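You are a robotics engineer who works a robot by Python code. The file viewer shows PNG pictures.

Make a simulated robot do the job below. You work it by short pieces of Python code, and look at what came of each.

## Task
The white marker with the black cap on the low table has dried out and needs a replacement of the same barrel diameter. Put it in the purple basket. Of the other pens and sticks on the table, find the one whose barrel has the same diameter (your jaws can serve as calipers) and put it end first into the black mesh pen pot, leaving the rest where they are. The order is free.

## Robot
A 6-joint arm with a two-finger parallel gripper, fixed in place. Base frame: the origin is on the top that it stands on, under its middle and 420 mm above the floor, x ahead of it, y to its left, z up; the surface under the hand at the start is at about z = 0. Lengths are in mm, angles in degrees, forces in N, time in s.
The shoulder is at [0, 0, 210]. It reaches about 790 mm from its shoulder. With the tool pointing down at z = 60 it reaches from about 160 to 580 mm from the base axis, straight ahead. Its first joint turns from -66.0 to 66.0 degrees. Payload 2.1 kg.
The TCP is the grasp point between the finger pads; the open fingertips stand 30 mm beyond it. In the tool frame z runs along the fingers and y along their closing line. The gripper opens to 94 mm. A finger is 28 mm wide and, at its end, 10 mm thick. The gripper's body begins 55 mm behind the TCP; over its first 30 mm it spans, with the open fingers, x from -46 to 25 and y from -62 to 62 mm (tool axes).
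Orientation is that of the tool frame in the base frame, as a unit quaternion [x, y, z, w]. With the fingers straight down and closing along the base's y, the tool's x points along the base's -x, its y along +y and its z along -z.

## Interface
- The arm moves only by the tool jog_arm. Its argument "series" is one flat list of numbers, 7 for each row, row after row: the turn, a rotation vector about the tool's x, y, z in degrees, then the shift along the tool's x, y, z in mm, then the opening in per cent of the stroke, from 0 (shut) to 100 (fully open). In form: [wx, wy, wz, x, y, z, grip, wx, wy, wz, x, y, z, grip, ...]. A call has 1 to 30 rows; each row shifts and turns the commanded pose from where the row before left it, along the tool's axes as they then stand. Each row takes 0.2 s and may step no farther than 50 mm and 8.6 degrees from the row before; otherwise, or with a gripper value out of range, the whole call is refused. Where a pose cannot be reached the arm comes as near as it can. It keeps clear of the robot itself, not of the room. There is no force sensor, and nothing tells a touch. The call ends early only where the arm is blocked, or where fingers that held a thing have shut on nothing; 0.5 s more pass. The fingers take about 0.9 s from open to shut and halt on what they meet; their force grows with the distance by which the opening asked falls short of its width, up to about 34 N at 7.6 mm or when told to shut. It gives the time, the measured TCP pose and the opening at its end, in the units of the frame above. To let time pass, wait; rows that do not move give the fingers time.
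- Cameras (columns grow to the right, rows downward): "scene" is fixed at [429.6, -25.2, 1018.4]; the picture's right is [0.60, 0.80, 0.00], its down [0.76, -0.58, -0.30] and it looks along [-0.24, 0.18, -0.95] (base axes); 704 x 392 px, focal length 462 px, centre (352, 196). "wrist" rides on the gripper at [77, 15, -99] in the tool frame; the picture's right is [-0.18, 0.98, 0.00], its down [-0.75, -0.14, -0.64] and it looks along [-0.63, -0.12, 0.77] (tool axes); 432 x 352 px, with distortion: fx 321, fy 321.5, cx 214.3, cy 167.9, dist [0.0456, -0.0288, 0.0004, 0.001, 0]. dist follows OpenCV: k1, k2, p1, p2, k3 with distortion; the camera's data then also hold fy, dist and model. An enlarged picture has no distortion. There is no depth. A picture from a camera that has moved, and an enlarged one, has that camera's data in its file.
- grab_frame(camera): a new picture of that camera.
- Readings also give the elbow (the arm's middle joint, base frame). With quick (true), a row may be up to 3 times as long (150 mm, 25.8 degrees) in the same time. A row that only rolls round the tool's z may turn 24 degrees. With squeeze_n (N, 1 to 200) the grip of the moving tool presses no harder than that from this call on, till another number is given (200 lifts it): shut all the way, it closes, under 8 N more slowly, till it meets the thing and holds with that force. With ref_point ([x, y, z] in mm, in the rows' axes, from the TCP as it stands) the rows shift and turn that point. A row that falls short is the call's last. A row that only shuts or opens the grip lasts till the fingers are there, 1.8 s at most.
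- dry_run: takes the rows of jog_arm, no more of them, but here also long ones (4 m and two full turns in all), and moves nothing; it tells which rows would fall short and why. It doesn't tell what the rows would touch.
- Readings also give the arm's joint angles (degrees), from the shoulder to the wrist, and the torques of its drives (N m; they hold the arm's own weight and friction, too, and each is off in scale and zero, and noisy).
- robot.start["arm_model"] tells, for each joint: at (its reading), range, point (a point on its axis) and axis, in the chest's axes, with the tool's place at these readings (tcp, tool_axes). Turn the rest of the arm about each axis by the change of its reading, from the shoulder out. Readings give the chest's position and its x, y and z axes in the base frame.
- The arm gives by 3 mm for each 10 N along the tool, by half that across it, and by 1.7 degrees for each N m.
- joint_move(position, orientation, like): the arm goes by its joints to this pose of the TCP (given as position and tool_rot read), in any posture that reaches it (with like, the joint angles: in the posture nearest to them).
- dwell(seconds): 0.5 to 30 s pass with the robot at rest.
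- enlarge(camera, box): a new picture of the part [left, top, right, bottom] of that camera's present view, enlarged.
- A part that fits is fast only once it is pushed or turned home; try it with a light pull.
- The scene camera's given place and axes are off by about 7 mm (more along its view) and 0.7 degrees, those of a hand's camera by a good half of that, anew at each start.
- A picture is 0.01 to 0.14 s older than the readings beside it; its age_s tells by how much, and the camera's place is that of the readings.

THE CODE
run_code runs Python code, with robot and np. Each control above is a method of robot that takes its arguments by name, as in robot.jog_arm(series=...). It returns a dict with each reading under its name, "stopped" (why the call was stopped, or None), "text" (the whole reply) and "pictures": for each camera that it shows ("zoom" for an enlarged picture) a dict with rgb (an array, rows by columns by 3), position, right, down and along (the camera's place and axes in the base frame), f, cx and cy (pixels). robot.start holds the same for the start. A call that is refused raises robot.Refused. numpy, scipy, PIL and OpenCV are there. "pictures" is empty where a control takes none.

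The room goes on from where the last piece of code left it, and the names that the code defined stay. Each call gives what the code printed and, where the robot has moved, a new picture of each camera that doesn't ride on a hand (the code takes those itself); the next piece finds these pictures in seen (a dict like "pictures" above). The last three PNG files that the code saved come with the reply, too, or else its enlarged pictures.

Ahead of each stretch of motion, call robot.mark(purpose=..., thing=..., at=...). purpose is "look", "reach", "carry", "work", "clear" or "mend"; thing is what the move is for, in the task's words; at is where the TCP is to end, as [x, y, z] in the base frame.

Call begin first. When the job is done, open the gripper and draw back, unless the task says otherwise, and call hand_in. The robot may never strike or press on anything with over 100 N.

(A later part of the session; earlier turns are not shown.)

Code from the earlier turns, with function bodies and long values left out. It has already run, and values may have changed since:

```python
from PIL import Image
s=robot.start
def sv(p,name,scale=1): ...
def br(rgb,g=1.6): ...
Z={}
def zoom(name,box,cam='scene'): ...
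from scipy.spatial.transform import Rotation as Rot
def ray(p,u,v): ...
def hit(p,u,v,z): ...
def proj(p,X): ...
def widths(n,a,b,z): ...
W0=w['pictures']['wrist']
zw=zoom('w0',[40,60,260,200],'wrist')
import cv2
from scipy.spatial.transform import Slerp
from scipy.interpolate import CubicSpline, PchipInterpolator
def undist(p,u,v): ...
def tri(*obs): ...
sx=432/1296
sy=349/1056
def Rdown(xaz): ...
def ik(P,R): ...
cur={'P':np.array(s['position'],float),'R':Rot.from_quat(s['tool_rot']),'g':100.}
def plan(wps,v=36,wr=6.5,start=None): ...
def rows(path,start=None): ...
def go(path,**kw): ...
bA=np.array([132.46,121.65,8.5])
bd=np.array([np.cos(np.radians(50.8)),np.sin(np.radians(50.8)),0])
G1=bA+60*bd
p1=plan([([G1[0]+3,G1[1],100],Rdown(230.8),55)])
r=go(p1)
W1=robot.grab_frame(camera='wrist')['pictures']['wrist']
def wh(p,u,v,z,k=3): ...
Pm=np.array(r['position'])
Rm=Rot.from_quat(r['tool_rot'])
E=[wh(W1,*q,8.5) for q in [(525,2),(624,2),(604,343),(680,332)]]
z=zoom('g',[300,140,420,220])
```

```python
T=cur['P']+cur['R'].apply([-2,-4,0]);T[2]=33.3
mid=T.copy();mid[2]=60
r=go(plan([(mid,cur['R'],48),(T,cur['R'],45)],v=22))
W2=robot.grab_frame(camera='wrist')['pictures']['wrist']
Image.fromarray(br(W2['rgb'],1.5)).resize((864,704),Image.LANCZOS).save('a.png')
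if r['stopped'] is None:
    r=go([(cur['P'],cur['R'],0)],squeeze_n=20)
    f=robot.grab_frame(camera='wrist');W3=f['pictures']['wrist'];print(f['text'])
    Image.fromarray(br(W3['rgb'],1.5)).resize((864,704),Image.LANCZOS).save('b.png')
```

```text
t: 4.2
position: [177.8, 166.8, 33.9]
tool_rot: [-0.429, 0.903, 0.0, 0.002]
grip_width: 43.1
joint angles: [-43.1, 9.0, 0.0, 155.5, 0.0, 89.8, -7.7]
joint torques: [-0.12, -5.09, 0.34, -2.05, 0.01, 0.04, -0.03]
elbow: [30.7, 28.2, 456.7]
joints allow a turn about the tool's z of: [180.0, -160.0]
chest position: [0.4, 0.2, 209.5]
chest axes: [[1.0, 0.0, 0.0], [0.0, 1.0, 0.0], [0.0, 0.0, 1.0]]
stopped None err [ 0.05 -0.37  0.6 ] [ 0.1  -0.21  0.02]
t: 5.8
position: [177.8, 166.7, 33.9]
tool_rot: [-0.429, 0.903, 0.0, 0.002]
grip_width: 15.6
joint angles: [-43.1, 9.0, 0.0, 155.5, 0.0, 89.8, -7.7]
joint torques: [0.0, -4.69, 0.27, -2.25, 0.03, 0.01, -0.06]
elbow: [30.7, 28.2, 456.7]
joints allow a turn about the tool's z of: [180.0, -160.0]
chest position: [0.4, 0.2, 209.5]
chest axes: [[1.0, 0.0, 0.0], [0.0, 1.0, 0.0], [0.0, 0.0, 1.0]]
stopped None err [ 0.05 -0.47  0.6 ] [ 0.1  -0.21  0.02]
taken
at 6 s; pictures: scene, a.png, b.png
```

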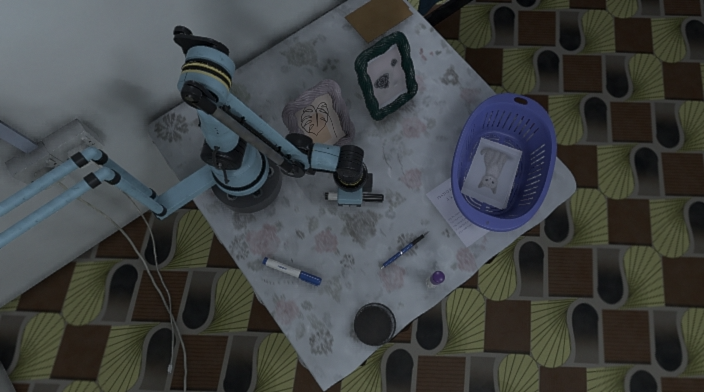

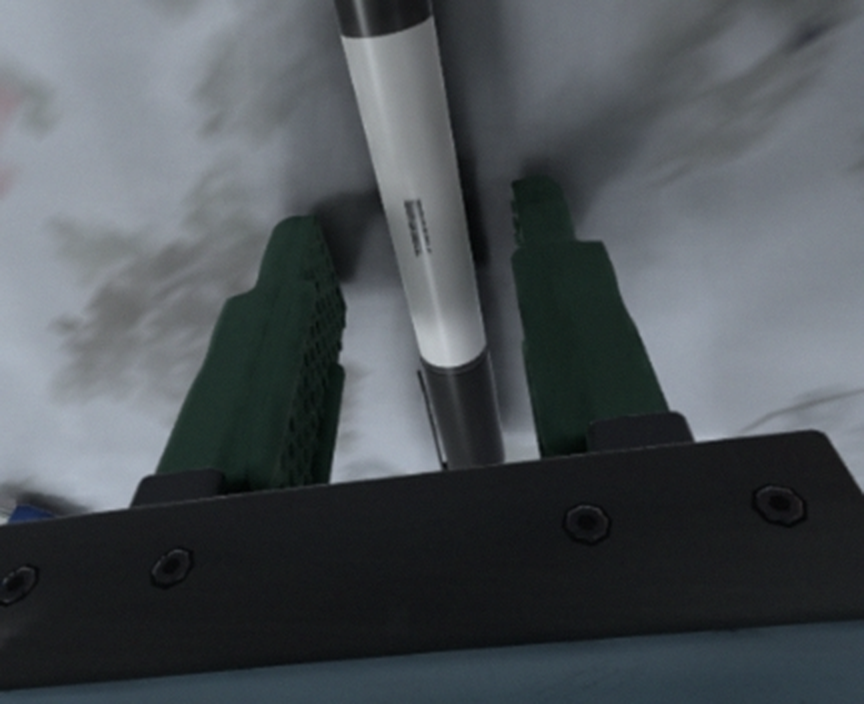

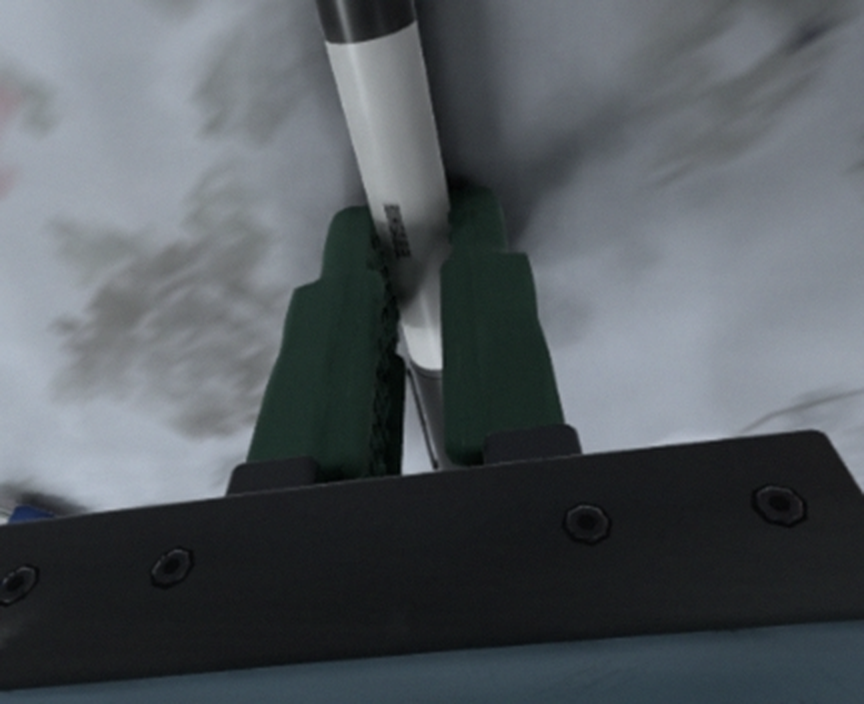

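```python
d_old=r['grip_width']
C=np.array([hit(Z['bas'],u/2,v/2,12) for u,v in [(617,267),(807,328),(722,597),(523,516)]]);print(C,C.mean(0))
ax=(C[0]+C[1]-C[2]-C[3])/2;print(np.linalg.norm(ax),np.degrees(np.arctan2(ax[1],ax[0])))
rim=np.array([hit(Z['bas'],u/2,v/2,105) for u,v in [(740,62),(880,120),(963,280),(930,520),(830,660),(700,700),(560,640),(478,460),(510,270),(600,130)]]);print(rim,rim.mean(0))
B=C.mean(0)+[6,0,0]
Rb=Rdown(305)
Tb=B+Rb.apply([8,0,0]);print(Tb)
P0=cur['P']
p2=plan([([P0[0]+6,P0[1]+10,110],Rdown(235),0),([255,305,190],Rdown(272),0),([Tb[0],Tb[1],165],Rb,0)])
for p in p2: print(p[0],ik(*p[:2]))
print(ik([Tb[0],Tb[1],45],Rb))
print(robot.dry_run(series=rows(p2+[(np.array([Tb[0],Tb[1],40]),Rb,0)]))['text'])
z=zoom('bas2',[450,125,540,215]);Image.fromarray(br(z['rgb'])).resize((1408,784),Image.LANCZOS).save('b.png')
```

```text
[[243.52 502.07  12.  ]
 [327.73 556.66  12.  ]
 [406.97 424.05  12.  ]
 [316.3  373.78  12.  ]] [323.63 464.14  12.  ]
150.97768330192568 120.2284342415874
[[215.69 573.84 105.  ]
 [279.41 605.84 105.  ]
 [363.5  577.98 105.  ]
 [439.12 482.06 105.  ]
 [459.22 400.78 105.  ]
 [437.89 342.65 105.  ]
 [380.3  311.74 105.  ]
 [294.16 338.33 105.  ]
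 [231.56 412.32 105.  ]
 [202.24 495.09 105.  ]] [330.31 454.06 105.  ]
[334.22 457.59  12.  ]
[177.88 167.35  43.53] [-43.25   5.55 151.3    0.    90.    -7.77 147.22]
[178.94 169.09  67.32] [-43.38  -1.91 141.83   0.    90.    -8.5  155.61]
[182.24 174.63 100.79] [-43.78  -9.13 129.8    0.    90.   -10.24 175.38]
[190.14 188.23 130.64] [-44.71 -10.74 121.06   0.    90.   -14.14 204.16]
[201.19 207.71 150.95] [-45.91  -8.06 116.25   0.    90.   -19.1  233.54]
[212.69 228.2  165.63] [-47.01  -4.17 113.01   0.    90.   -24.16 260.6 ]
[224.58 249.54 176.82] [-48.01   0.32 110.41   0.    90.   -29.32 286.48]
[236.91 271.85 184.96] [-48.93   5.3  108.17   0.    90.   -34.57 311.67]
[249.85 295.5  189.54] [-49.78  10.83 106.26   0.    90.   -39.87 336.4 ]
[263.58 321.   189.9 ] [-50.61  17.08 104.61   0.    90.   -45.2  361.09]
[277.8  347.88 188.95] [-51.39  23.84 102.41   0.    90.   -50.58 386.99]
[292.41 375.9  186.35] [-52.12  31.25  99.53   0.    90.   -56.01 413.84]
[307.39 404.95 181.38] [-52.8   39.69  95.74   0.    90.   -61.49 441.37]
[321.72 433.   173.93] [-53.39  49.27  90.73   0.    90.   -66.68 467.64]
[330.58 450.42 167.85] [-53.72  56.85  86.07   0.    90.   -69.85 483.83]
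[334.22 457.59 165.  ] [-53.86  60.86  83.27   0.    90.   -71.14 490.47]
[-53.86  65.48 106.91   0.    90.   -71.14 467.67]
every row is in reach
bas2 (392, 704, 3) {'position': array([ 429.6,  -25.2, 1018.4]), 'right': array([0.6, 0.8, 0. ]), 'down': array([ 0.76, -0.58, -0.3 ]), 'along': array([-0.24,  0.18, -0.95]), 'f': 2011.2, 'cx': -270.8, 'cy': 309.2, 'age_s': 0.016}
at 6 s; pictures: scene, b.png
```

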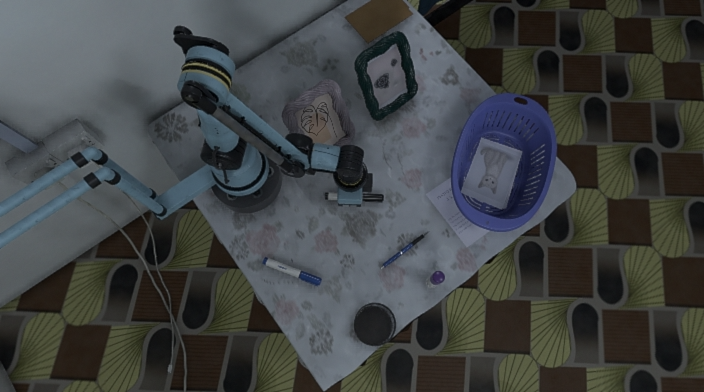

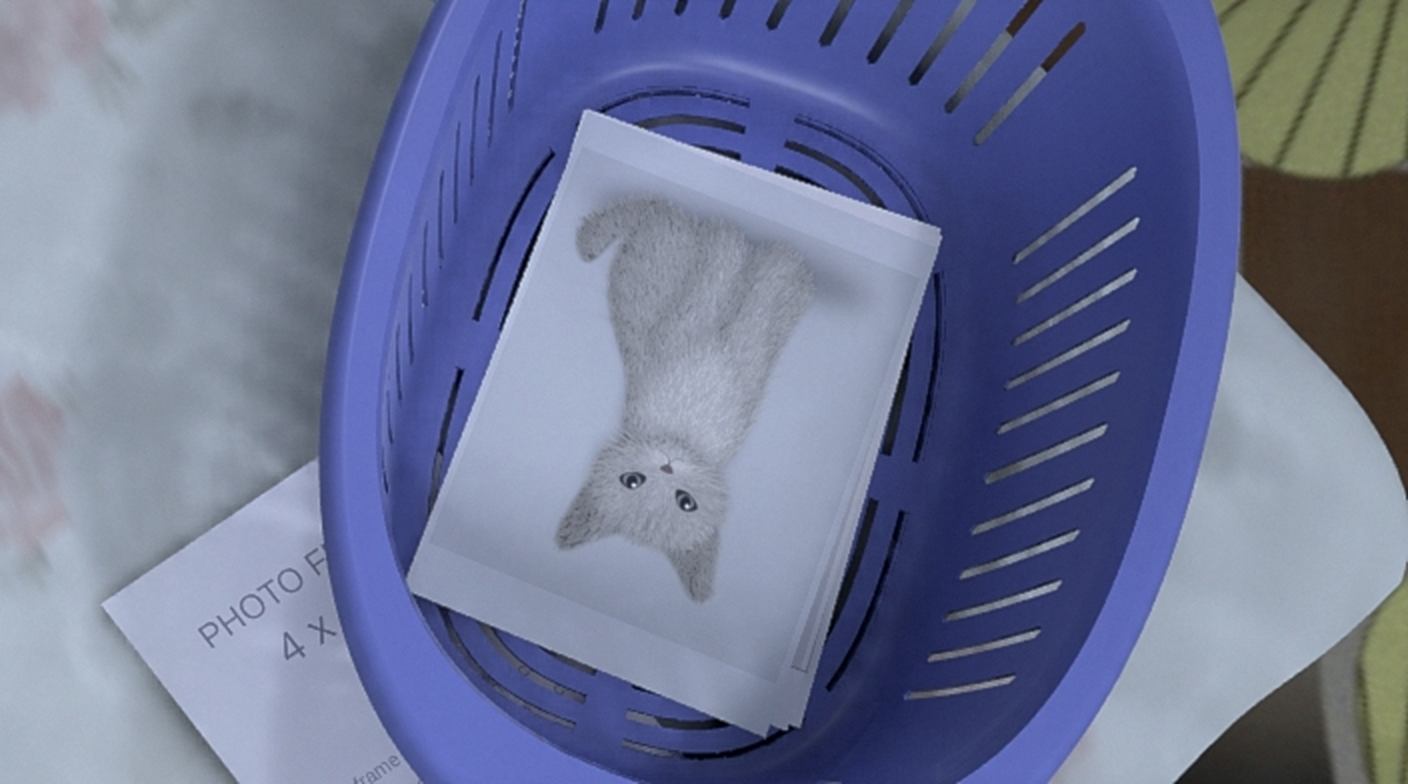

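```python
Rb=Rdown(302)
p2=plan([([P0[0]+6,P0[1]+10,110],Rdown(235),0),([250,295,185],Rdown(268),0),([316,420,172],Rdown(297),0),([333,455,120],Rb,0)])
for p in p2: print(p[0],p[0]+p[1].apply([60,0,34]),p[0]+p[1].apply([-77,0,34]))
robot.mark(purpose='carry',thing='white marker with the black cap, to the purple basket',at=[333,455,45])
r=go(p2)
W4=robot.grab_frame(camera='wrist')['pictures']['wrist']
Image.fromarray(br(W4['rgb'],1.7)).resize((1296,1056),Image.LANCZOS).save('a.png')
```

```text
[177.87 167.37  44.02] [140.12 120.73  10.02] [226.31 227.22  10.02]
[179.   169.25  68.93] [141.99 122.02  34.93] [226.5  229.85  34.93]
[182.7  175.41 103.91] [147.7  126.68  69.91] [227.61 237.96  69.91]
[191.97 191.38 133.93] [161.67 139.6   99.93] [230.86 257.84  99.93]
[204.45 213.31 153.97] [180.16 158.45 119.97] [235.62 283.72 119.97]
[217.41 236.29 168.3 ] [199.44 179.05 134.3 ] [240.47 309.76 134.3 ]
[230.75 260.13 178.55] [219.33 201.23 144.55] [245.4  335.72 144.55]
[244.5  284.96 184.38] [239.77 225.14 150.38] [250.56 361.72 150.38]
[258.57 310.77 184.78] [260.6  250.8  150.78] [255.97 387.73 150.78]
[272.44 336.54 183.63] [281.2  277.19 149.63] [261.21 412.72 149.63]
[286.45 362.87 181.48] [301.82 304.87 147.48] [266.73 437.3  147.48]
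[301.12 390.87 177.93] [322.91 334.96 143.93] [273.16 462.61 143.93]
[316.9  421.8  171.38] [344.41 368.48 137.38] [281.59 490.23 137.38]
[326.87 442.1  146.81] [357.25 390.35 112.81] [287.89 508.5  112.81]
[331.27 451.31 127.95] [362.71 400.21  93.95] [290.93 516.9   93.95]
[333. 455. 120.] [364.8  404.12  86.  ] [292.2 520.3  86. ]
t: 9.5
position: [333.5, 455.8, 118.4]
tool_rot: [0.874, -0.486, 0.001, 0.0]
grip_width: 15.6
joint angles: [-53.8, 60.0, 0.0, 94.7, 0.0, 90.1, -67.9]
joint torques: [0.15, -13.29, 0.19, -4.48, 0.0, 0.0, -0.01]
elbow: [126.7, 175.2, 335.9]
joints allow a turn about the tool's z of: [240.0, -100.0]
chest position: [0.4, 0.2, 209.5]
chest axes: [[1.0, 0.0, 0.0], [0.0, 1.0, 0.0], [0.0, 0.0, 1.0]]
stopped None err [ 0.5  0.8 -1.6] [-0.06 -0.1  -0.15]
at 10 s; pictures: scene, a.png
```

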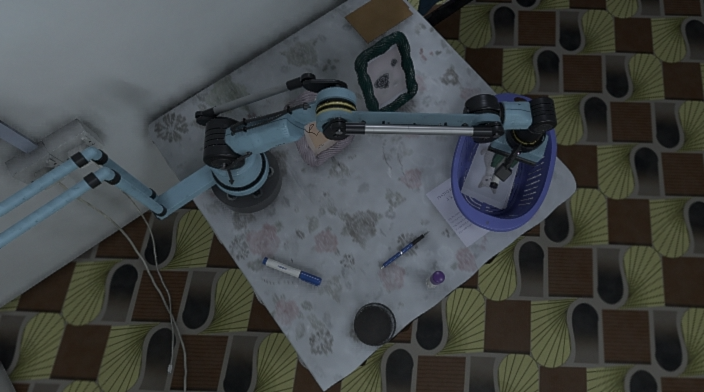

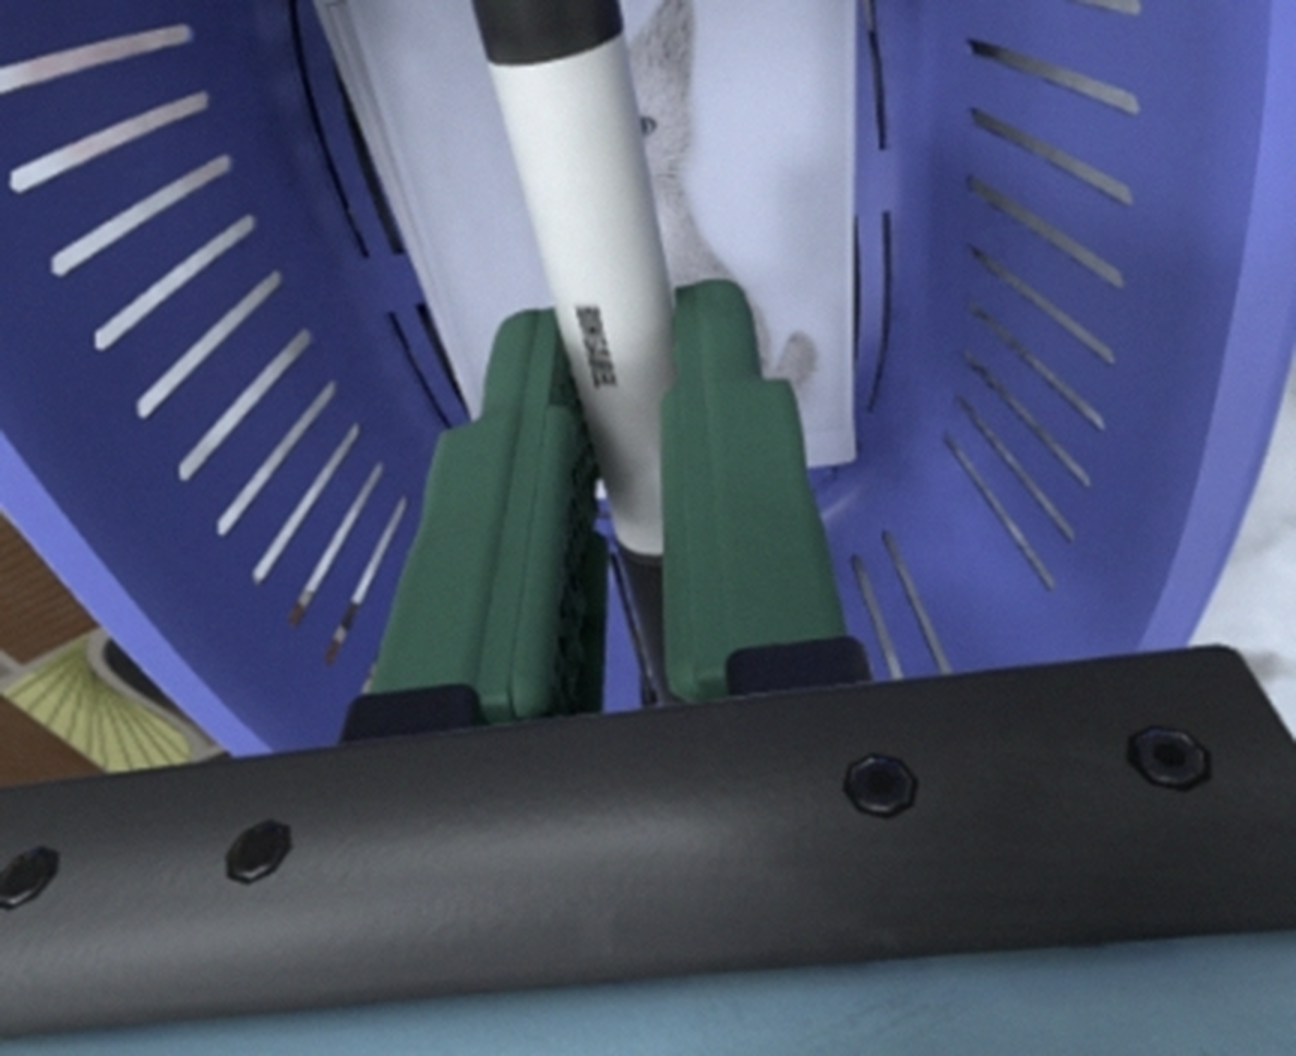

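```python
def corr(p,d=(6,1,0)):
    q=dict(p);q['position']=np.array(p['position'])+np.array(d);return q
b2=corr(Z['bas2'])
k3=lambda u,v:((u+.5)/3-.5,(v+.5)/3-.5)
print('corner',tri((W4,*k3(856,461)),(b2,586/2,109/2)))
print('eye',tri((W4,*k3(646,126)),(b2,632/2,481/2)))
print('tail',tri((W4,*k3(797,333)),(b2,587/2,261/2)))
print('slot',tri((W4,*k3(367,256)),(b2,903/2,511/2)),tri((W4,*k3(392,313)),(b2,917/2,461/2)),tri((W4,*k3(883,148)),(b2,461/2,369/2)),tri((W4,*k3(886,212)),(b2,476/2,320/2)))
ze=robot.enlarge(camera='wrist',box=[80,0,330,200])['pictures']['zoom']
Image.fromarray(br(W0['rgb'][0:90,310:432],1.8)).resize((1220,900),Image.BICUBIC).save('a.png')
for zz in (5,10,15): print(zz,wh(W4,856,461,zz),wh(W4,856,5,zz),wh(W4,478,420,zz),wh(W4,348,5,zz))
```

```text
corner (array([248.06, 511.52,   3.7 ]), [2.6, 2.6])
eye (array([332.58, 460.14, -28.1 ]), [0.7, 0.7])
tail (array([280.32, 484.16,  -2.24]), [2.5, 2.5])
slot (array([386.25, 495.59,  11.64]), [2.2, 2.2]) (array([378.08, 503.99,  18.86]), [2.0, 2.0]) (array([281.01, 438.67, -12.12]), [1.8, 1.8]) (array([273.1 , 450.98,  -9.91]), [2.0, 2.0])
5 [248.73 513.7    5.  ] [305.34 413.11   5.  ] [350.2  537.99   5.  ] [400.01 449.7    5.  ]
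10 [251.4  510.65  10.  ] [306.68 412.42  10.  ] [350.49 534.37  10.  ] [399.14 448.15  10.  ]
15 [254.07 507.6   15.  ] [308.02 411.72  15.  ] [350.78 530.75  15.  ] [398.26 446.6   15.  ]
at 10 s; pictures: a.png
```

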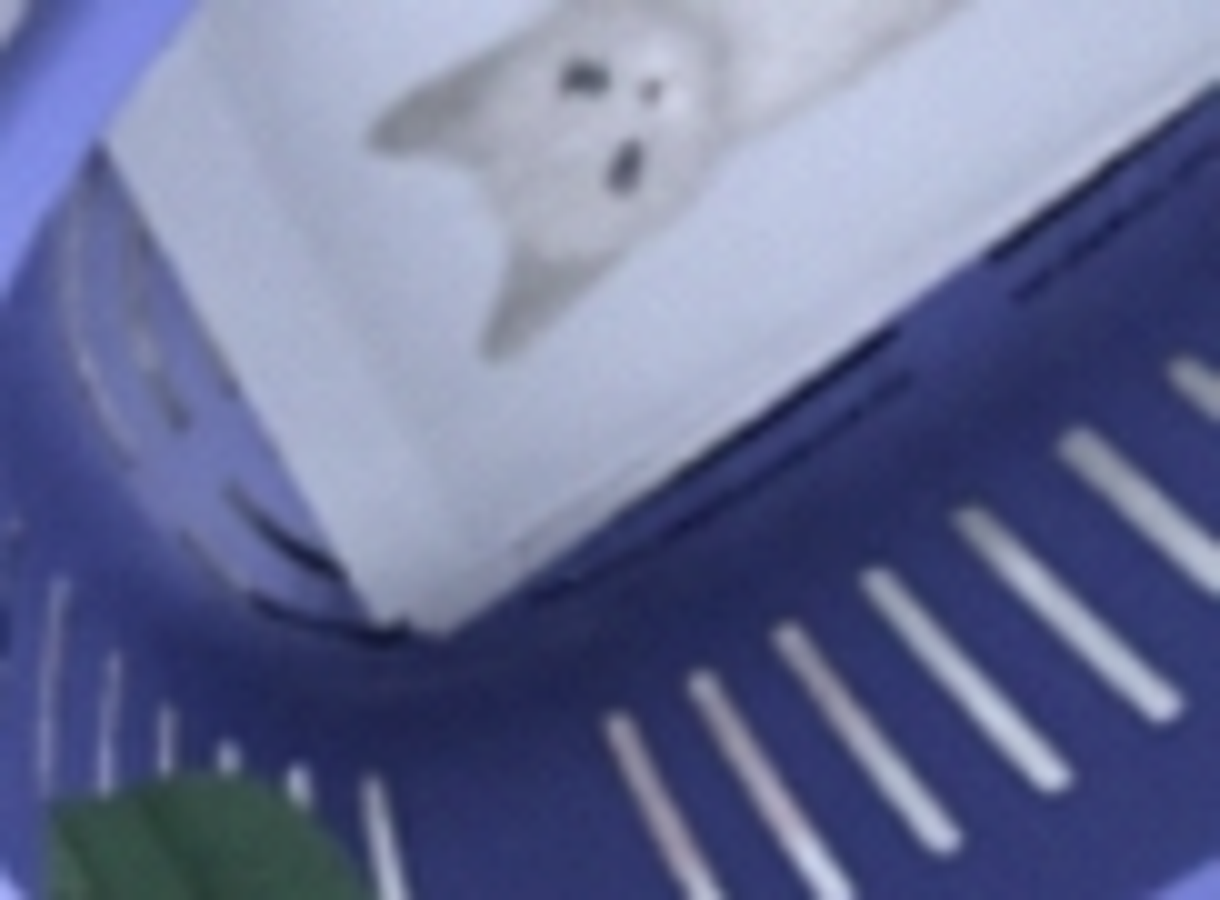

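```python
c0=lambda u,v:(310+(u+.5)/10-.5,(v+.5)/10-.5)
print('eye',tri((W4,*k3(644,126)),(W0,*c0(585,78))))
print('slots',tri((W4,*k3(367,256)),(W0,*c0(912,378))),tri((W4,*k3(392,313)),(W0,*c0(1012,300))),tri((W4,*k3(397,252)),(W0,*c0(902,330))))
for zz in (0,4,8,12,16):
    a=np.linalg.norm(wh(W4,367,256,zz)-wh(W4,883,148,zz));b=np.linalg.norm(hit(b2,903/2,511/2,zz)-hit(b2,461/2,369/2,zz))
    a2=np.linalg.norm(wh(W4,644,126,zz)-wh(W4,856,461,zz));b_=np.linalg.norm(hit(b2,632/2,481/2,zz)-hit(b2,586/2,109/2,zz))
    print(zz,a,b,a2,b_)
```

```text
eye (array([337.25, 446.45,   7.1 ]), [2.9, 2.9])
slots (array([384.76, 492.56,  16.51]), [2.5, 2.5]) (array([376.54, 504.4 ,  16.48]), [2.7, 2.7]) (array([379.29, 491.96,  11.88]), [2.3, 2.3])
0 123.31464162140502 122.38535735715192 110.84836026701429 109.39354396253526
4 121.05509711162202 121.90466074537987 108.81724051864941 108.96387568302806
8 118.79555260183908 121.42396413360792 106.7861207702845 108.5342074035208
12 116.53600809205615 120.94326752183585 104.7550010219196 108.10453912401366
16 114.27646358227315 120.46257091006392 102.72388127355472 107.67487084450637
at 10 s; pictures: none, as the robot has not moved
```

```python
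robot.mark(purpose='carry',thing='white marker with the black cap, to the purple basket',at=[337,462,42])
r=go(plan([([337,462,42.5],Rb,0)],v=22))
if r['stopped'] is None:
    robot.mark(purpose='clear',thing='white marker with the black cap',at=[325,435,170])
    r=go([(cur['P'],cur['R'],45)])
W5=robot.grab_frame(camera='wrist')['pictures']['wrist']
Image.fromarray(br(W5['rgb'],1.7)).resize((864,704),Image.LANCZOS).save('a.png')
uA=np.array([173.67,-74.64,8.5])+[7,-1,0];ud=np.array([np.cos(np.radians(32)),np.sin(np.radians(32)),0])
print('blue cap from first wrist picture',hit(W0,*undist(W0,98/2,77/2),8.5),hit(W0,*undist(W0,35/2,24/2),8.5),uA+135*ud,uA+86*ud)
```

```text
t: 11.2
position: [338.3, 462.9, 41.1]
tool_rot: [0.874, -0.487, 0.001, 0.0]
grip_width: 15.6
joint angles: [-53.9, 68.3, 0.0, 105.0, 0.0, 90.2, -67.9]
joint torques: [0.27, -14.57, 0.21, -3.95, 0.0, -0.02, -0.05]
elbow: [139.0, 185.2, 304.5]
joints allow a turn about the tool's z of: [240.0, -100.0]
chest position: [0.4, 0.2, 209.5]
chest axes: [[1.0, 0.0, 0.0], [0.0, 1.0, 0.0], [0.0, 0.0, 1.0]]
stopped None err [ 1.3  0.9 -1.4] [-0.06 -0.1  -0.25]
t: 12.2
position: [338.2, 462.7, 41.1]
tool_rot: [0.874, -0.487, 0.001, 0.0]
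grip_width: 42.9
joint angles: [-53.9, 68.2, 0.0, 105.1, 0.0, 90.2, -67.9]
joint torques: [-0.04, -14.27, 0.13, -4.17, 0.02, 0.02, -0.03]
elbow: [139.3, 187.2, 302.3]
joints allow a turn about the tool's z of: [240.0, -100.0]
chest position: [0.4, 0.2, 209.5]
chest axes: [[1.0, 0.0, 0.0], [0.0, 1.0, 0.0], [0.0, 0.0, 1.0]]
stopped None err [ 1.2  0.7 -1.4] [-0.06 -0.1  -0.25]
blue cap from first wrist picture [295.24  -6.23   8.5 ] [254.98 -30.55   8.5 ] [295.16  -4.1    8.5 ] [253.6  -30.07   8.5 ]
at 12 s; pictures: scene, a.png
```

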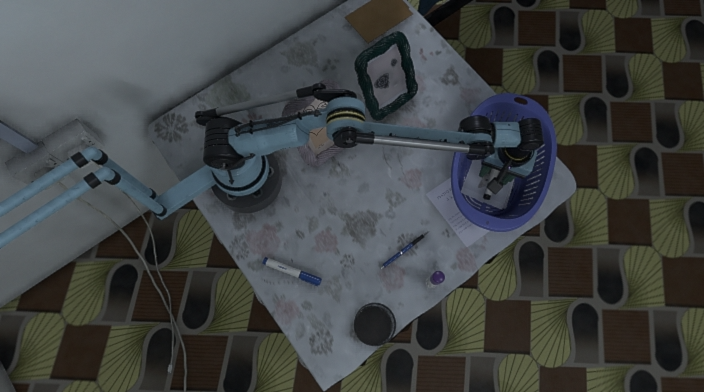

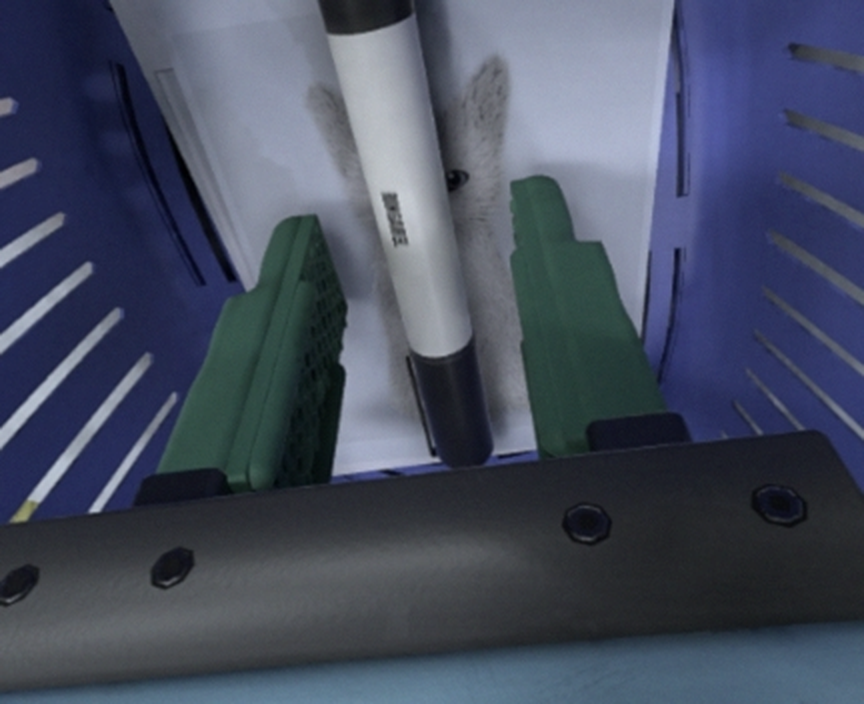

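```python
G2=uA+25*ud;Ru=Rdown(212)
def Rpot(psi,beta):
    a,b=np.radians([psi,beta]);e=np.array([np.cos(a),np.sin(a),0]);up=np.array([0,0,1.])
    z=np.cos(b)*e-np.sin(b)*up;x=np.sin(b)*e+np.cos(b)*up
    return Rot.from_matrix(np.c_[x,np.cross(z,x),z]),e
Rp,e=Rpot(-55,18);pot=np.array([435,31,0.]);tipT=np.array([-110,0,25.])
Tin=pot-17*e+[0,0,7]-Rp.apply(tipT);Tab=pot+[0,0,125]-Rp.apply(tipT)
print(G2,ik([G2[0],G2[1],33],Ru),Tab,ik(Tab,Rp),Tin,ik(Tin,Rp),np.degrees((Ru.inv()*Rp).magnitude()))
p3=plan([([333,453,115],Rb,45),([305,385,178],Rdown(290),47),([262,210,175],Rdown(260),50),([G2[0]+3,G2[1]+14,118],Rdown(215),50),([G2[0],G2[1],90],Ru,50)])
for p in p3: print(p[0],ik(*p[:2]))
print(robot.dry_run(series=rows(p3+[(np.array([G2[0],G2[1],33]),Ru,50),(np.array([G2[0]+10,G2[1]+5,100]),Ru,50),(Tab,Rp,50),(Tin,Rp,50)]))['text'])
```

```text
[201.87 -62.39   8.5 ] [ 17.17   3.36 157.26   0.    90.   -49.17 112.9 ] [440.86  22.63 237.34] [-27.7   17.96 126.84 -71.86  83.06 -92.27 290.78] [431.11  36.56 119.34] [-30.28  39.88 152.59 -71.94  85.51 -91.46 277.03] 112.31793972936732
[336.91 461.81  53.04] [-53.89  66.44 104.09   0.    90.   -68.11 473.26]
[336.06 459.91  77.53] [-53.84  63.7  100.9    0.    90.   -68.16 473.88]
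[333.33 453.75 111.98] [-53.7   59.24  96.87   0.    90.   -68.3  473.28]
[326.44 438.42 142.45] [-53.33  52.3   95.61   0.    90.   -66.59 464.71]
[316.2  414.6  165.99] [-52.67  43.8   96.53   0.    90.   -62.79 447.99]
[304.75 384.24 178.  ] [-51.58  35.1   99.33   0.    90.   -58.29 423.47]
[294.84 350.55 177.83] [-49.93  27.37 103.46   0.    90.   -54.09 393.76]
[286.24 316.5  177.41] [-47.87  20.37 106.49   0.    90.   -50.23 365.32]
[278.31 282.29 176.8 ] [-45.41  13.78 108.66   0.    90.   -46.78 338.18]
[270.63 248.02 176.04] [-42.5    7.42 110.09   0.    90.   -43.85 312.4 ]
[262.88 213.77 175.11] [-39.12   1.18 110.81   0.    90.   -41.5  288.09]
[254.98 179.59 173.54] [-35.16  -4.94 110.98   0.    90.   -39.81 265.23]
[247.25 145.44 170.71] [-30.47 -10.79 110.82   0.    90.   -38.81 243.87]
[239.66 111.39 166.65] [-24.93 -16.25 110.45   0.    90.   -38.59 224.26]
[232.18  77.5  161.27] [-18.46 -21.1  110.12   0.    90.   -39.27 206.51]
[224.83  43.87 154.31] [-11.04 -24.98 110.2    0.    90.   -40.85 190.64]
[217.63  10.7  145.28] [ -2.82 -27.41 111.26   0.    90.   -43.21 176.44]
[210.66 -21.52 133.21] [  5.83 -27.77 114.08   0.    90.   -46.   163.4 ]
[204.57 -49.79 116.76] [ 13.68 -25.34 119.52   0.    90.   -48.4  150.93]
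[202.54 -59.23  98.17] [ 16.3  -20.98 126.66   0.    90.   -49.01 139.32]
[201.87 -62.39  90.  ] [ 17.17 -18.69 130.04   0.    90.   -49.17 134.77]
every row is in reach
at 12 s; pictures: scene
```

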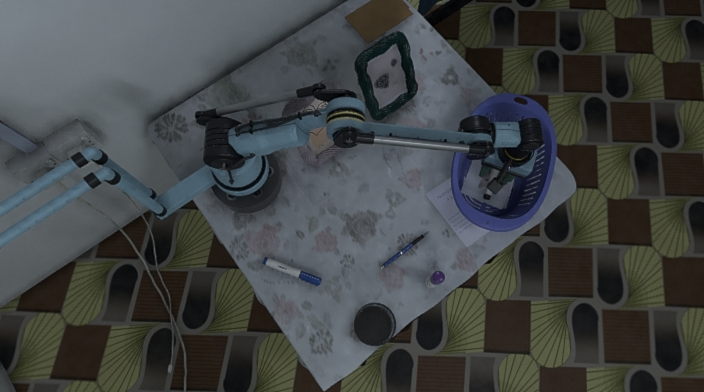

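```python
r=go(plan([([333,453,112],Rb,45),([320,425,168],Rdown(296),45)]))
if r['stopped'] is None:
    robot.mark(purpose='reach',thing='white marker with the blue cap (the replacement)',at=[float(G2[0]),float(G2[1]),33])
    r=go(plan([([280,240,172],Rdown(264),48),([G2[0]+7,G2[1]+18,116],Rdown(215),50),([G2[0],G2[1],88],Ru,50)],v=40))
W6=robot.grab_frame(camera='wrist')['pictures']['wrist']
Image.fromarray(br(W6['rgb'],1.5)).resize((1296,1056),Image.LANCZOS).save('a.png')
z=zoom('bas3',[400,80,600,250]);Image.fromarray(br(z['rgb'])).resize((1408,784),Image.LANCZOS).save('b.png')
```

```text
t: 13.8
position: [320.1, 425.9, 168.3]
tool_rot: [0.848, -0.531, 0.0, 0.0]
grip_width: 42.9
joint angles: [-53.1, 46.6, 0.0, 94.0, 0.0, 89.9, -62.7]
joint torques: [0.49, -12.28, 0.07, -4.35, -0.02, 0.13, -0.06]
elbow: [108.3, 145.0, 382.0]
joints allow a turn about the tool's z of: [230.0, -110.0]
chest position: [0.4, 0.2, 209.5]
chest axes: [[1.0, 0.0, 0.0], [0.0, 1.0, 0.0], [0.0, 0.0, 1.0]]
stopped None err [0.1 0.9 0.3] [-0.   -0.   -0.11]
t: 17.4
position: [203.9, -63.3, 85.4]
tool_rot: [-0.274, 0.962, 0.001, 0.0]
grip_width: 45.7
joint angles: [17.4, -16.7, 0.0, 132.2, 0.1, 90.1, -49.2]
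joint torques: [-0.56, -2.9, 0.32, -3.45, -0.06, -0.01, 0.0]
elbow: [-67.5, 22.5, 446.2]
joints allow a turn about the tool's z of: [220.0, -120.0]
chest position: [0.4, 0.2, 209.5]
chest axes: [[1.0, 0.0, 0.0], [0.0, 1.0, 0.0], [0.0, 0.0, 1.0]]
stopped None err [ 2.03 -0.91 -2.6 ] [ 0.11  0.03 -0.2 ]
bas3 (392, 704, 3) {'position': array([ 429.6,  -25.2, 1018.4]), 'right': array([0.6, 0.8, 0. ]), 'down': array([ 0.76, -0.58, -0.3 ]), 'along': array([-0.24,  0.18, -0.95]), 'f': 1064.8, 'cx': 10.7, 'cy': 267.5, 'age_s': 0.022}
at 17 s; pictures: scene, a.png, b.png
```

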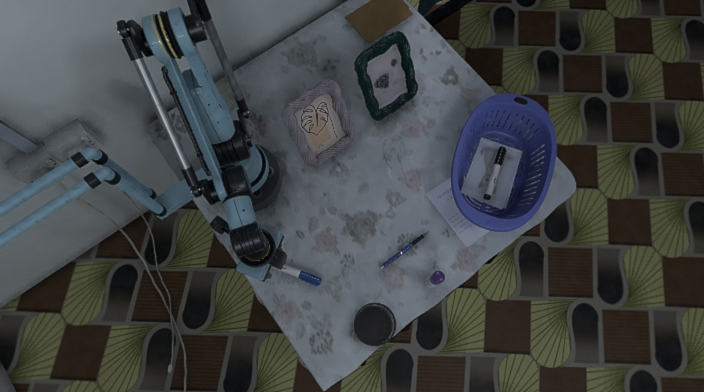

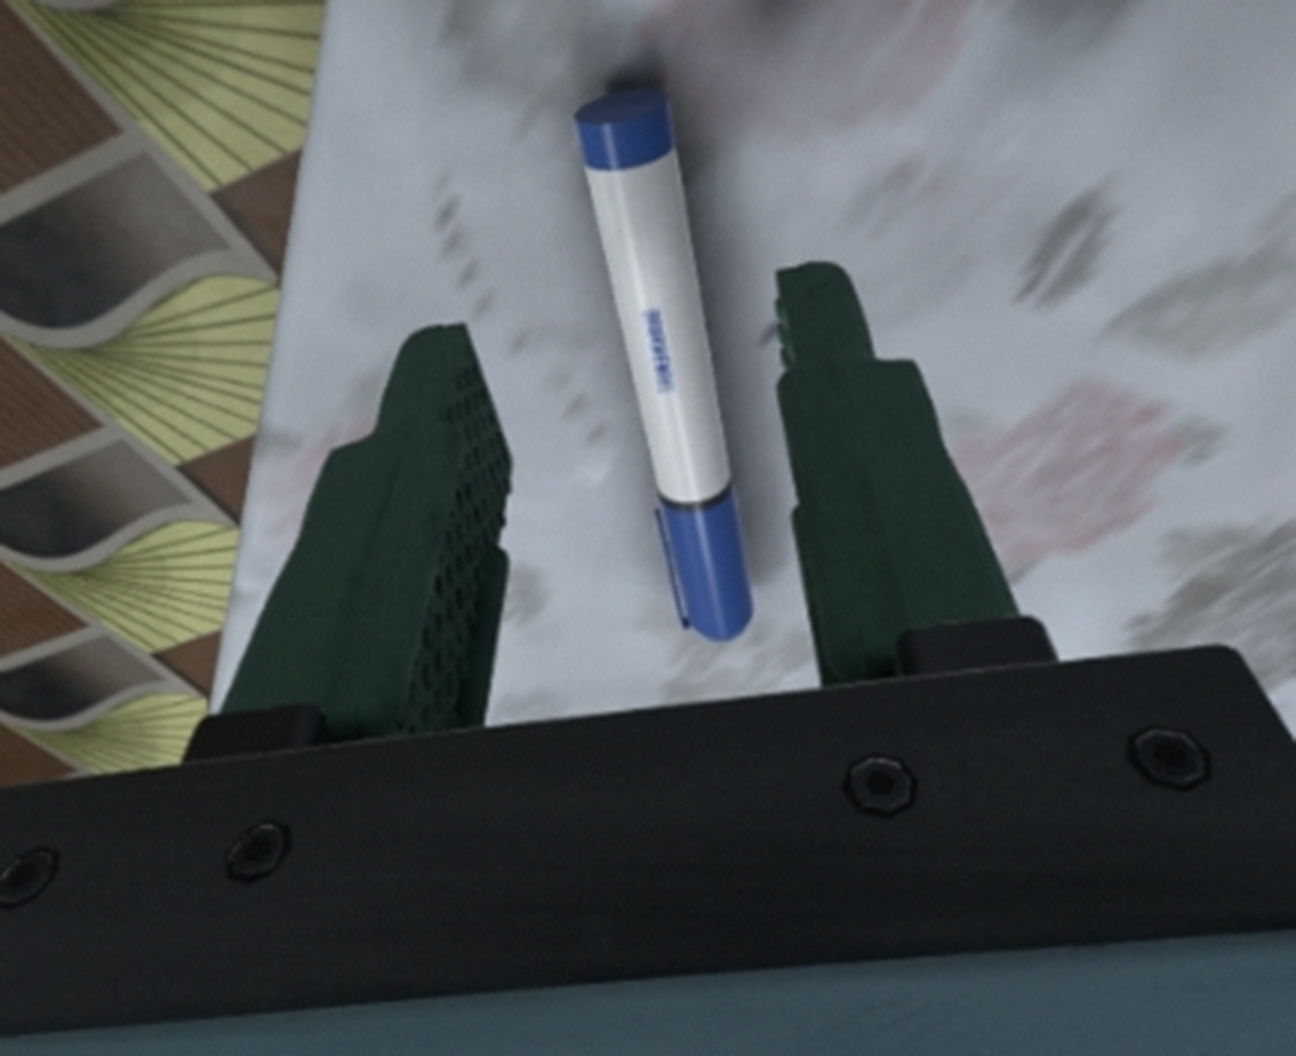

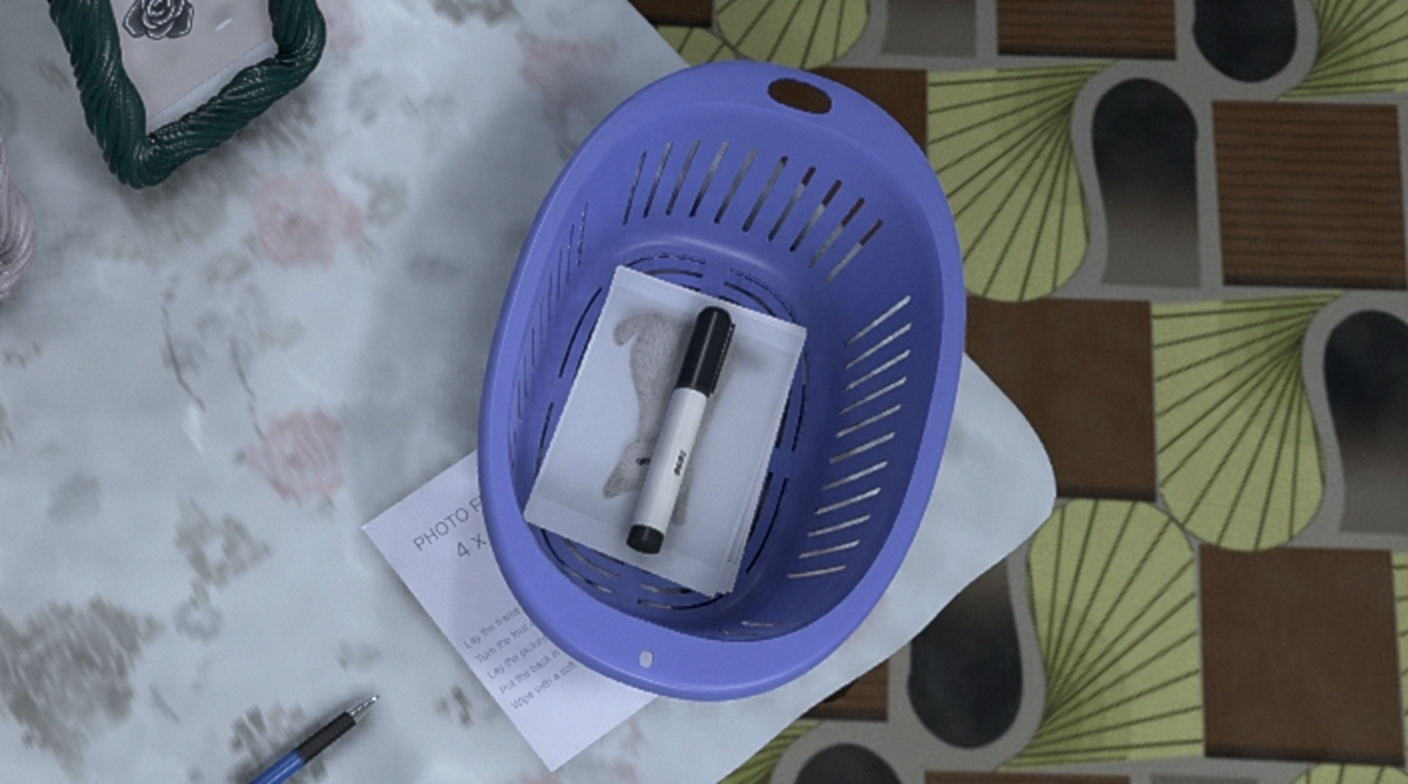

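```python
Pm=np.array(r['position']);Rm=Rot.from_quat(r['tool_rot'])
E=np.array([wh(W6,*q,8.5) for q in [(575,115),(667,96),(585,166),(676,148),(658,493),(731,481)]])
print(E);print(Rm.inv().apply(E-Pm))
butt=E[:2].mean(0);seam=E[4:].mean(0);dd=seam-butt;print(butt,np.linalg.norm(dd),np.degrees(np.arctan2(dd[1],dd[0])))
print(butt+26*dd/np.linalg.norm(dd), W6['position'],Pm+Rm.apply([77,15,-99]))
```

```text
[[188.43 -80.43   8.5 ]
 [179.55 -66.36   8.5 ]
 [196.37 -75.84   8.5 ]
 [187.31 -61.43   8.5 ]
 [263.79 -34.5    8.5 ]
 [254.27 -19.85   8.5 ]]
[[ 22.22  -6.56  76.88]
 [ 22.35  10.09  76.91]
 [ 13.04  -6.84  76.88]
 [ 13.15  10.18  76.91]
 [-66.04  -7.22  76.92]
 [-65.67  10.24  76.96]]
[183.99 -73.39   8.5 ] 88.13775242726443 31.630566157730783
[206.12 -59.76   8.5 ] [130.3 -90.3 185.3] [130.61 -91.31 184.39]
at 17 s; pictures: none, as the robot has not moved
```

```python
Ru=Rdown(211.8)
r=go(plan([([205.3,-60.3,58],Ru,46),([205.5,-60,33.8],Ru,45)],v=20))
if r['stopped'] is None and 31.5<r['position'][2]<36:
    r=go([(cur['P'],cur['R'],0)],squeeze_n=20)
W7=robot.grab_frame(camera='wrist')['pictures']['wrist']
Image.fromarray(br(W7['rgb'],1.5)).resize((1296,1056),Image.LANCZOS).save('a.png')
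print(d_old,r['grip_width'])
```

```text
t: 18.9
position: [206.2, -59.2, 35.1]
tool_rot: [-0.274, 0.962, 0.0, -0.001]
grip_width: 42.5
joint angles: [15.9, 3.7, 0.0, 156.7, 0.0, 90.1, -47.8]
joint torques: [0.86, -4.4, 0.17, -2.28, 0.01, 0.07, -0.06]
elbow: [13.6, -1.2, 458.1]
joints allow a turn about the tool's z of: [220.0, -120.0]
chest position: [0.4, 0.2, 209.5]
chest axes: [[1.0, 0.0, 0.0], [0.0, 1.0, 0.0], [0.0, 0.0, 1.0]]
stopped None err [0.7 0.8 1.3] [-0.03  0.11 -0.  ]
t: 20.5
position: [205.9, -59.4, 35.3]
tool_rot: [-0.274, 0.962, 0.0, -0.001]
grip_width: 15.8
joint angles: [16.0, 3.6, 0.0, 156.6, 0.0, 90.1, -47.8]
joint torques: [0.02, -4.12, 0.15, -2.21, 0.02, 0.01, -0.04]
elbow: [15.2, -6.8, 461.2]
joints allow a turn about the tool's z of: [220.0, -120.0]
chest position: [0.4, 0.2, 209.5]
chest axes: [[1.0, 0.0, 0.0], [0.0, 1.0, 0.0], [0.0, 0.0, 1.0]]
stopped None err [0.4 0.6 1.5] [-0.03  0.11 -0.  ]
15.6 15.8
at 21 s; pictures: scene, a.png
```

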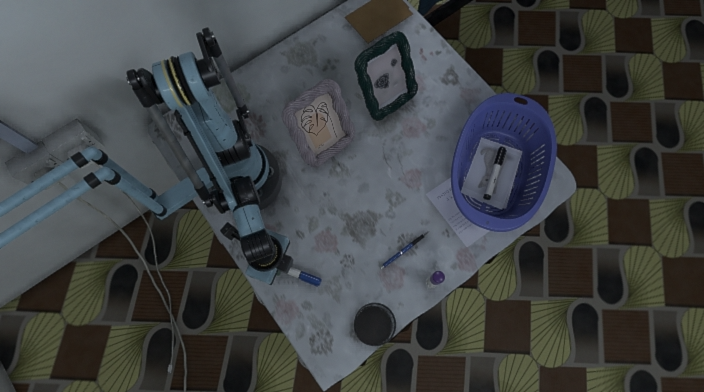

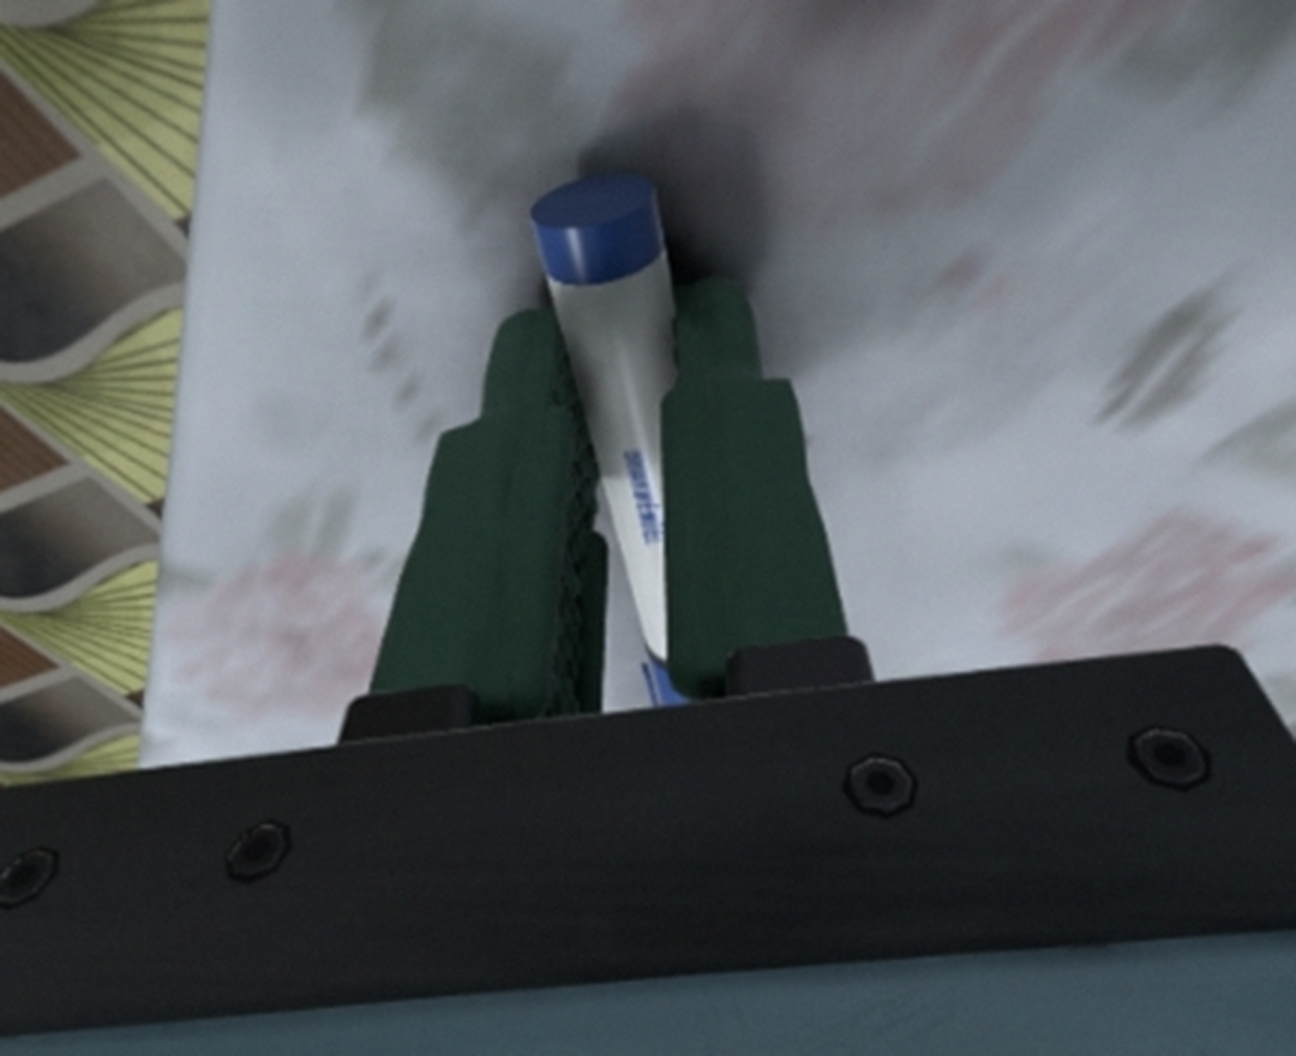

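```python
tipT=np.array([-110,0,26.8]);pot=np.array([436,31,0.])
Tab=pot+[0,0,128]-Rp.apply(tipT)
sl=Slerp([0,1],Rot.concatenate([Ru,Rp]))
P0=cur['P']
p4=plan([(P0+[6,2,50],sl(0.02),0),([315,-22,205],sl(0.48),0),(Tab,Rp,0)],v=30,wr=6.5)
for p in p4: 
    t=p[0]+p[1].apply(tipT);print(p[0],t,round(np.linalg.norm((t-pot)[:2])),ik(*p[:2]))
print(robot.dry_run(series=rows(p4))['text'])
```

```text
[206.08 -59.81  42.38] [299.43  -1.69  15.42] 140 [ 16.07  -0.26 152.43  -0.12  89.99 -48.   118.02]
[208.01 -59.17  62.36] [300.8   -0.47  34.74] 139 [ 15.32  -8.04 142.82  -0.62  89.96 -47.75 125.77]
[213.23 -57.42  90.48] [304.35   2.92  60.88] 135 [ 13.21 -15.82 131.05  -2.09  89.9  -47.11 142.55]
[223.83 -53.8  116.69] [310.62  10.2   82.19] 127 [  8.7  -18.95 122.6   -5.66  90.   -46.22 164.61]
[235.87 -49.66 136.43] [316.97  18.06  95.74] 120 [  3.79 -18.8  117.96  -9.98  90.47 -45.81 184.23]
[247.68 -45.58 151.63] [322.75  24.92 104.6 ] 113 [ -0.63 -17.36 115.36 -14.27  91.21 -45.98 200.49]
[259.48 -41.49 164.4 ] [328.26  30.81 110.93] 108 [ -4.62 -15.35 113.82 -18.53  92.11 -46.71 214.58]
[271.41 -37.33 175.55] [333.73  35.77 115.63] 102 [ -8.2  -13.03 112.96 -22.75  93.08 -47.96 227.05]
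[283.61 -33.07 185.48] [339.36  39.82 119.17] 97 [-11.43 -10.5  112.59 -26.95  94.04 -49.7  238.2 ]
[296.24 -28.64 194.38] [345.43  42.99 121.8 ] 91 [-14.32  -7.83 112.62 -31.15  94.9  -51.87 248.27]
[309.53 -23.94 202.25] [352.27  45.38 123.59] 85 [-16.91  -4.99 113.02 -35.38  95.61 -54.44 257.49]
[323.62 -18.92 209.04] [360.11  47.05 124.58] 78 [-19.2   -1.96 113.76 -39.63  96.11 -57.35 266.  ]
[337.58 -13.92 215.31] [367.94  47.92 125.46] 70 [-21.16   0.88 114.6  -43.8   96.26 -60.67 273.37]
[351.32  -8.96 221.03] [375.74  47.97 126.27] 63 [-22.83   3.51 115.54 -47.89  96.03 -64.32 279.49]
[364.85  -4.04 226.15] [383.6   47.25 126.98] 55 [-24.24   5.94 116.61 -51.86  95.38 -68.2  284.39]
[378.22   0.84 230.6 ] [391.65  45.8  127.57] 47 [-25.4    8.2  117.84 -55.71  94.31 -72.26 288.1 ]
[391.45   5.69 234.32] [399.98  43.69 128.01] 38 [-26.33  10.32 119.22 -59.41  92.81 -76.41 290.71]
[404.56  10.52 237.26] [408.71  40.98 128.29] 29 [-27.04  12.31 120.76 -62.95  90.88 -80.6  292.3 ]
[417.58  15.35 239.36] [417.93  37.77 128.39] 19 [-27.53  14.22 122.48 -66.31  88.52 -84.79 293.  ]
[429.89  19.93 240.55] [427.21  34.33 128.28] 9 [-27.81  16.   124.26 -69.32  85.9  -88.73 292.98]
[437.65  22.83 240.87] [433.36  32.   128.1 ] 3 [-27.88  17.12 125.46 -71.13  84.05 -91.19 292.68]
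[440.88  24.03 240.9 ] [436.  31. 128.] 0 [-27.89  17.58 125.97 -71.87  83.24 -92.21 292.51]
every row is in reach
at 21 s; pictures: scene
```

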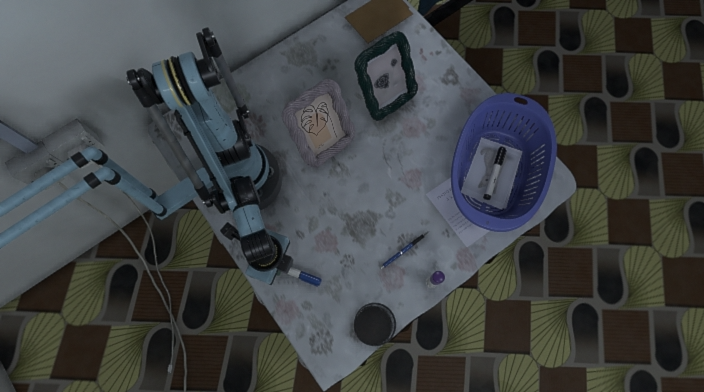

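```python
pts=[(170,600),(180,555),(225,512),(440,545),(475,590),(497,660)]
def circ(P):
    A=np.c_[2*P[:,:2],np.ones(len(P))];c=np.linalg.lstsq(A,(P[:,:2]**2).sum(1),rcond=None)[0];return c[:2],np.sqrt(c[2]+c[:2]@c[:2])
for h in (85,95,105,115): print(h,circ(np.array([hit(zw,u*sx,v*sy,h) for u,v in pts])))
print('base',circ(np.array([hit(zw,u*sx,v*sy,0) for u,v in [(300,365),(350,328),(410,318),(480,340),(535,385),(562,455)]])))
```

```text
85 (array([441.95,  25.79]), np.float64(41.67043227190708))
95 (array([435.55,  31.5 ]), np.float64(40.64127859761859))
105 (array([429.15,  37.2 ]), np.float64(39.61212492332971))
115 (array([422.76,  42.91]), np.float64(38.58297124904004))
base (array([436.83,  31.45]), np.float64(39.75839167400417))
at 21 s; pictures: none, as the robot has not moved
```

```python
Tin=pot-17*e+[0,0,7]-Rp.apply(tipT)
robot.mark(purpose='carry',thing='white marker with the blue cap, to the black mesh pen pot',at=[float(x) for x in Tin])
r=go(p4)
W8=robot.grab_frame(camera='wrist')['pictures']['wrist']
Image.fromarray(br(W8['rgb'],1.5)).resize((1296,1056),Image.LANCZOS).save('a.png')
z=zoom('pot2',[320,260,480,380]);Image.fromarray(br(z['rgb'])).resize((1408,784),Image.LANCZOS).save('b.png')
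Pm=np.array(r['position']);Rm=Rot.from_quat(r['tool_rot'])
for X in [tipT,(25,0,26.8)]: print(2*proj(corr(z,(7,0,0)),Pm+Rm.apply(X)))
```

```text
t: 25.3
position: [441.3, 24.6, 240.8]
tool_rot: [0.719, -0.372, 0.521, 0.27]
grip_width: 15.7
joint angles: [-27.9, 17.4, 0.0, 125.9, -71.7, 83.2, -92.3]
joint torques: [-0.43, -7.87, 0.33, -3.8, -0.9, 0.02, -0.02]
elbow: [66.9, 36.9, 452.0]
joints allow a turn about the tool's z of: [260.0, -80.0]
chest position: [0.4, 0.2, 209.5]
chest axes: [[1.0, 0.0, 0.0], [0.0, 1.0, 0.0], [0.0, 0.0, 1.0]]
stopped None err [ 0.42  0.57 -0.1 ] [0.08 0.1  0.26]
pot2 (392, 704, 3) {'position': array([ 429.6,  -25.2, 1018.4]), 'right': array([0.6, 0.8, 0. ]), 'down': array([ 0.76, -0.58, -0.3 ]), 'along': array([-0.24,  0.18, -0.95]), 'f': 1508.4, 'cx': 195.2, 'cy': -209.1, 'age_s': 0.016}
[548.86 416.93]
[525.72 568.32]
at 25 s; pictures: scene, a.png, b.png
```

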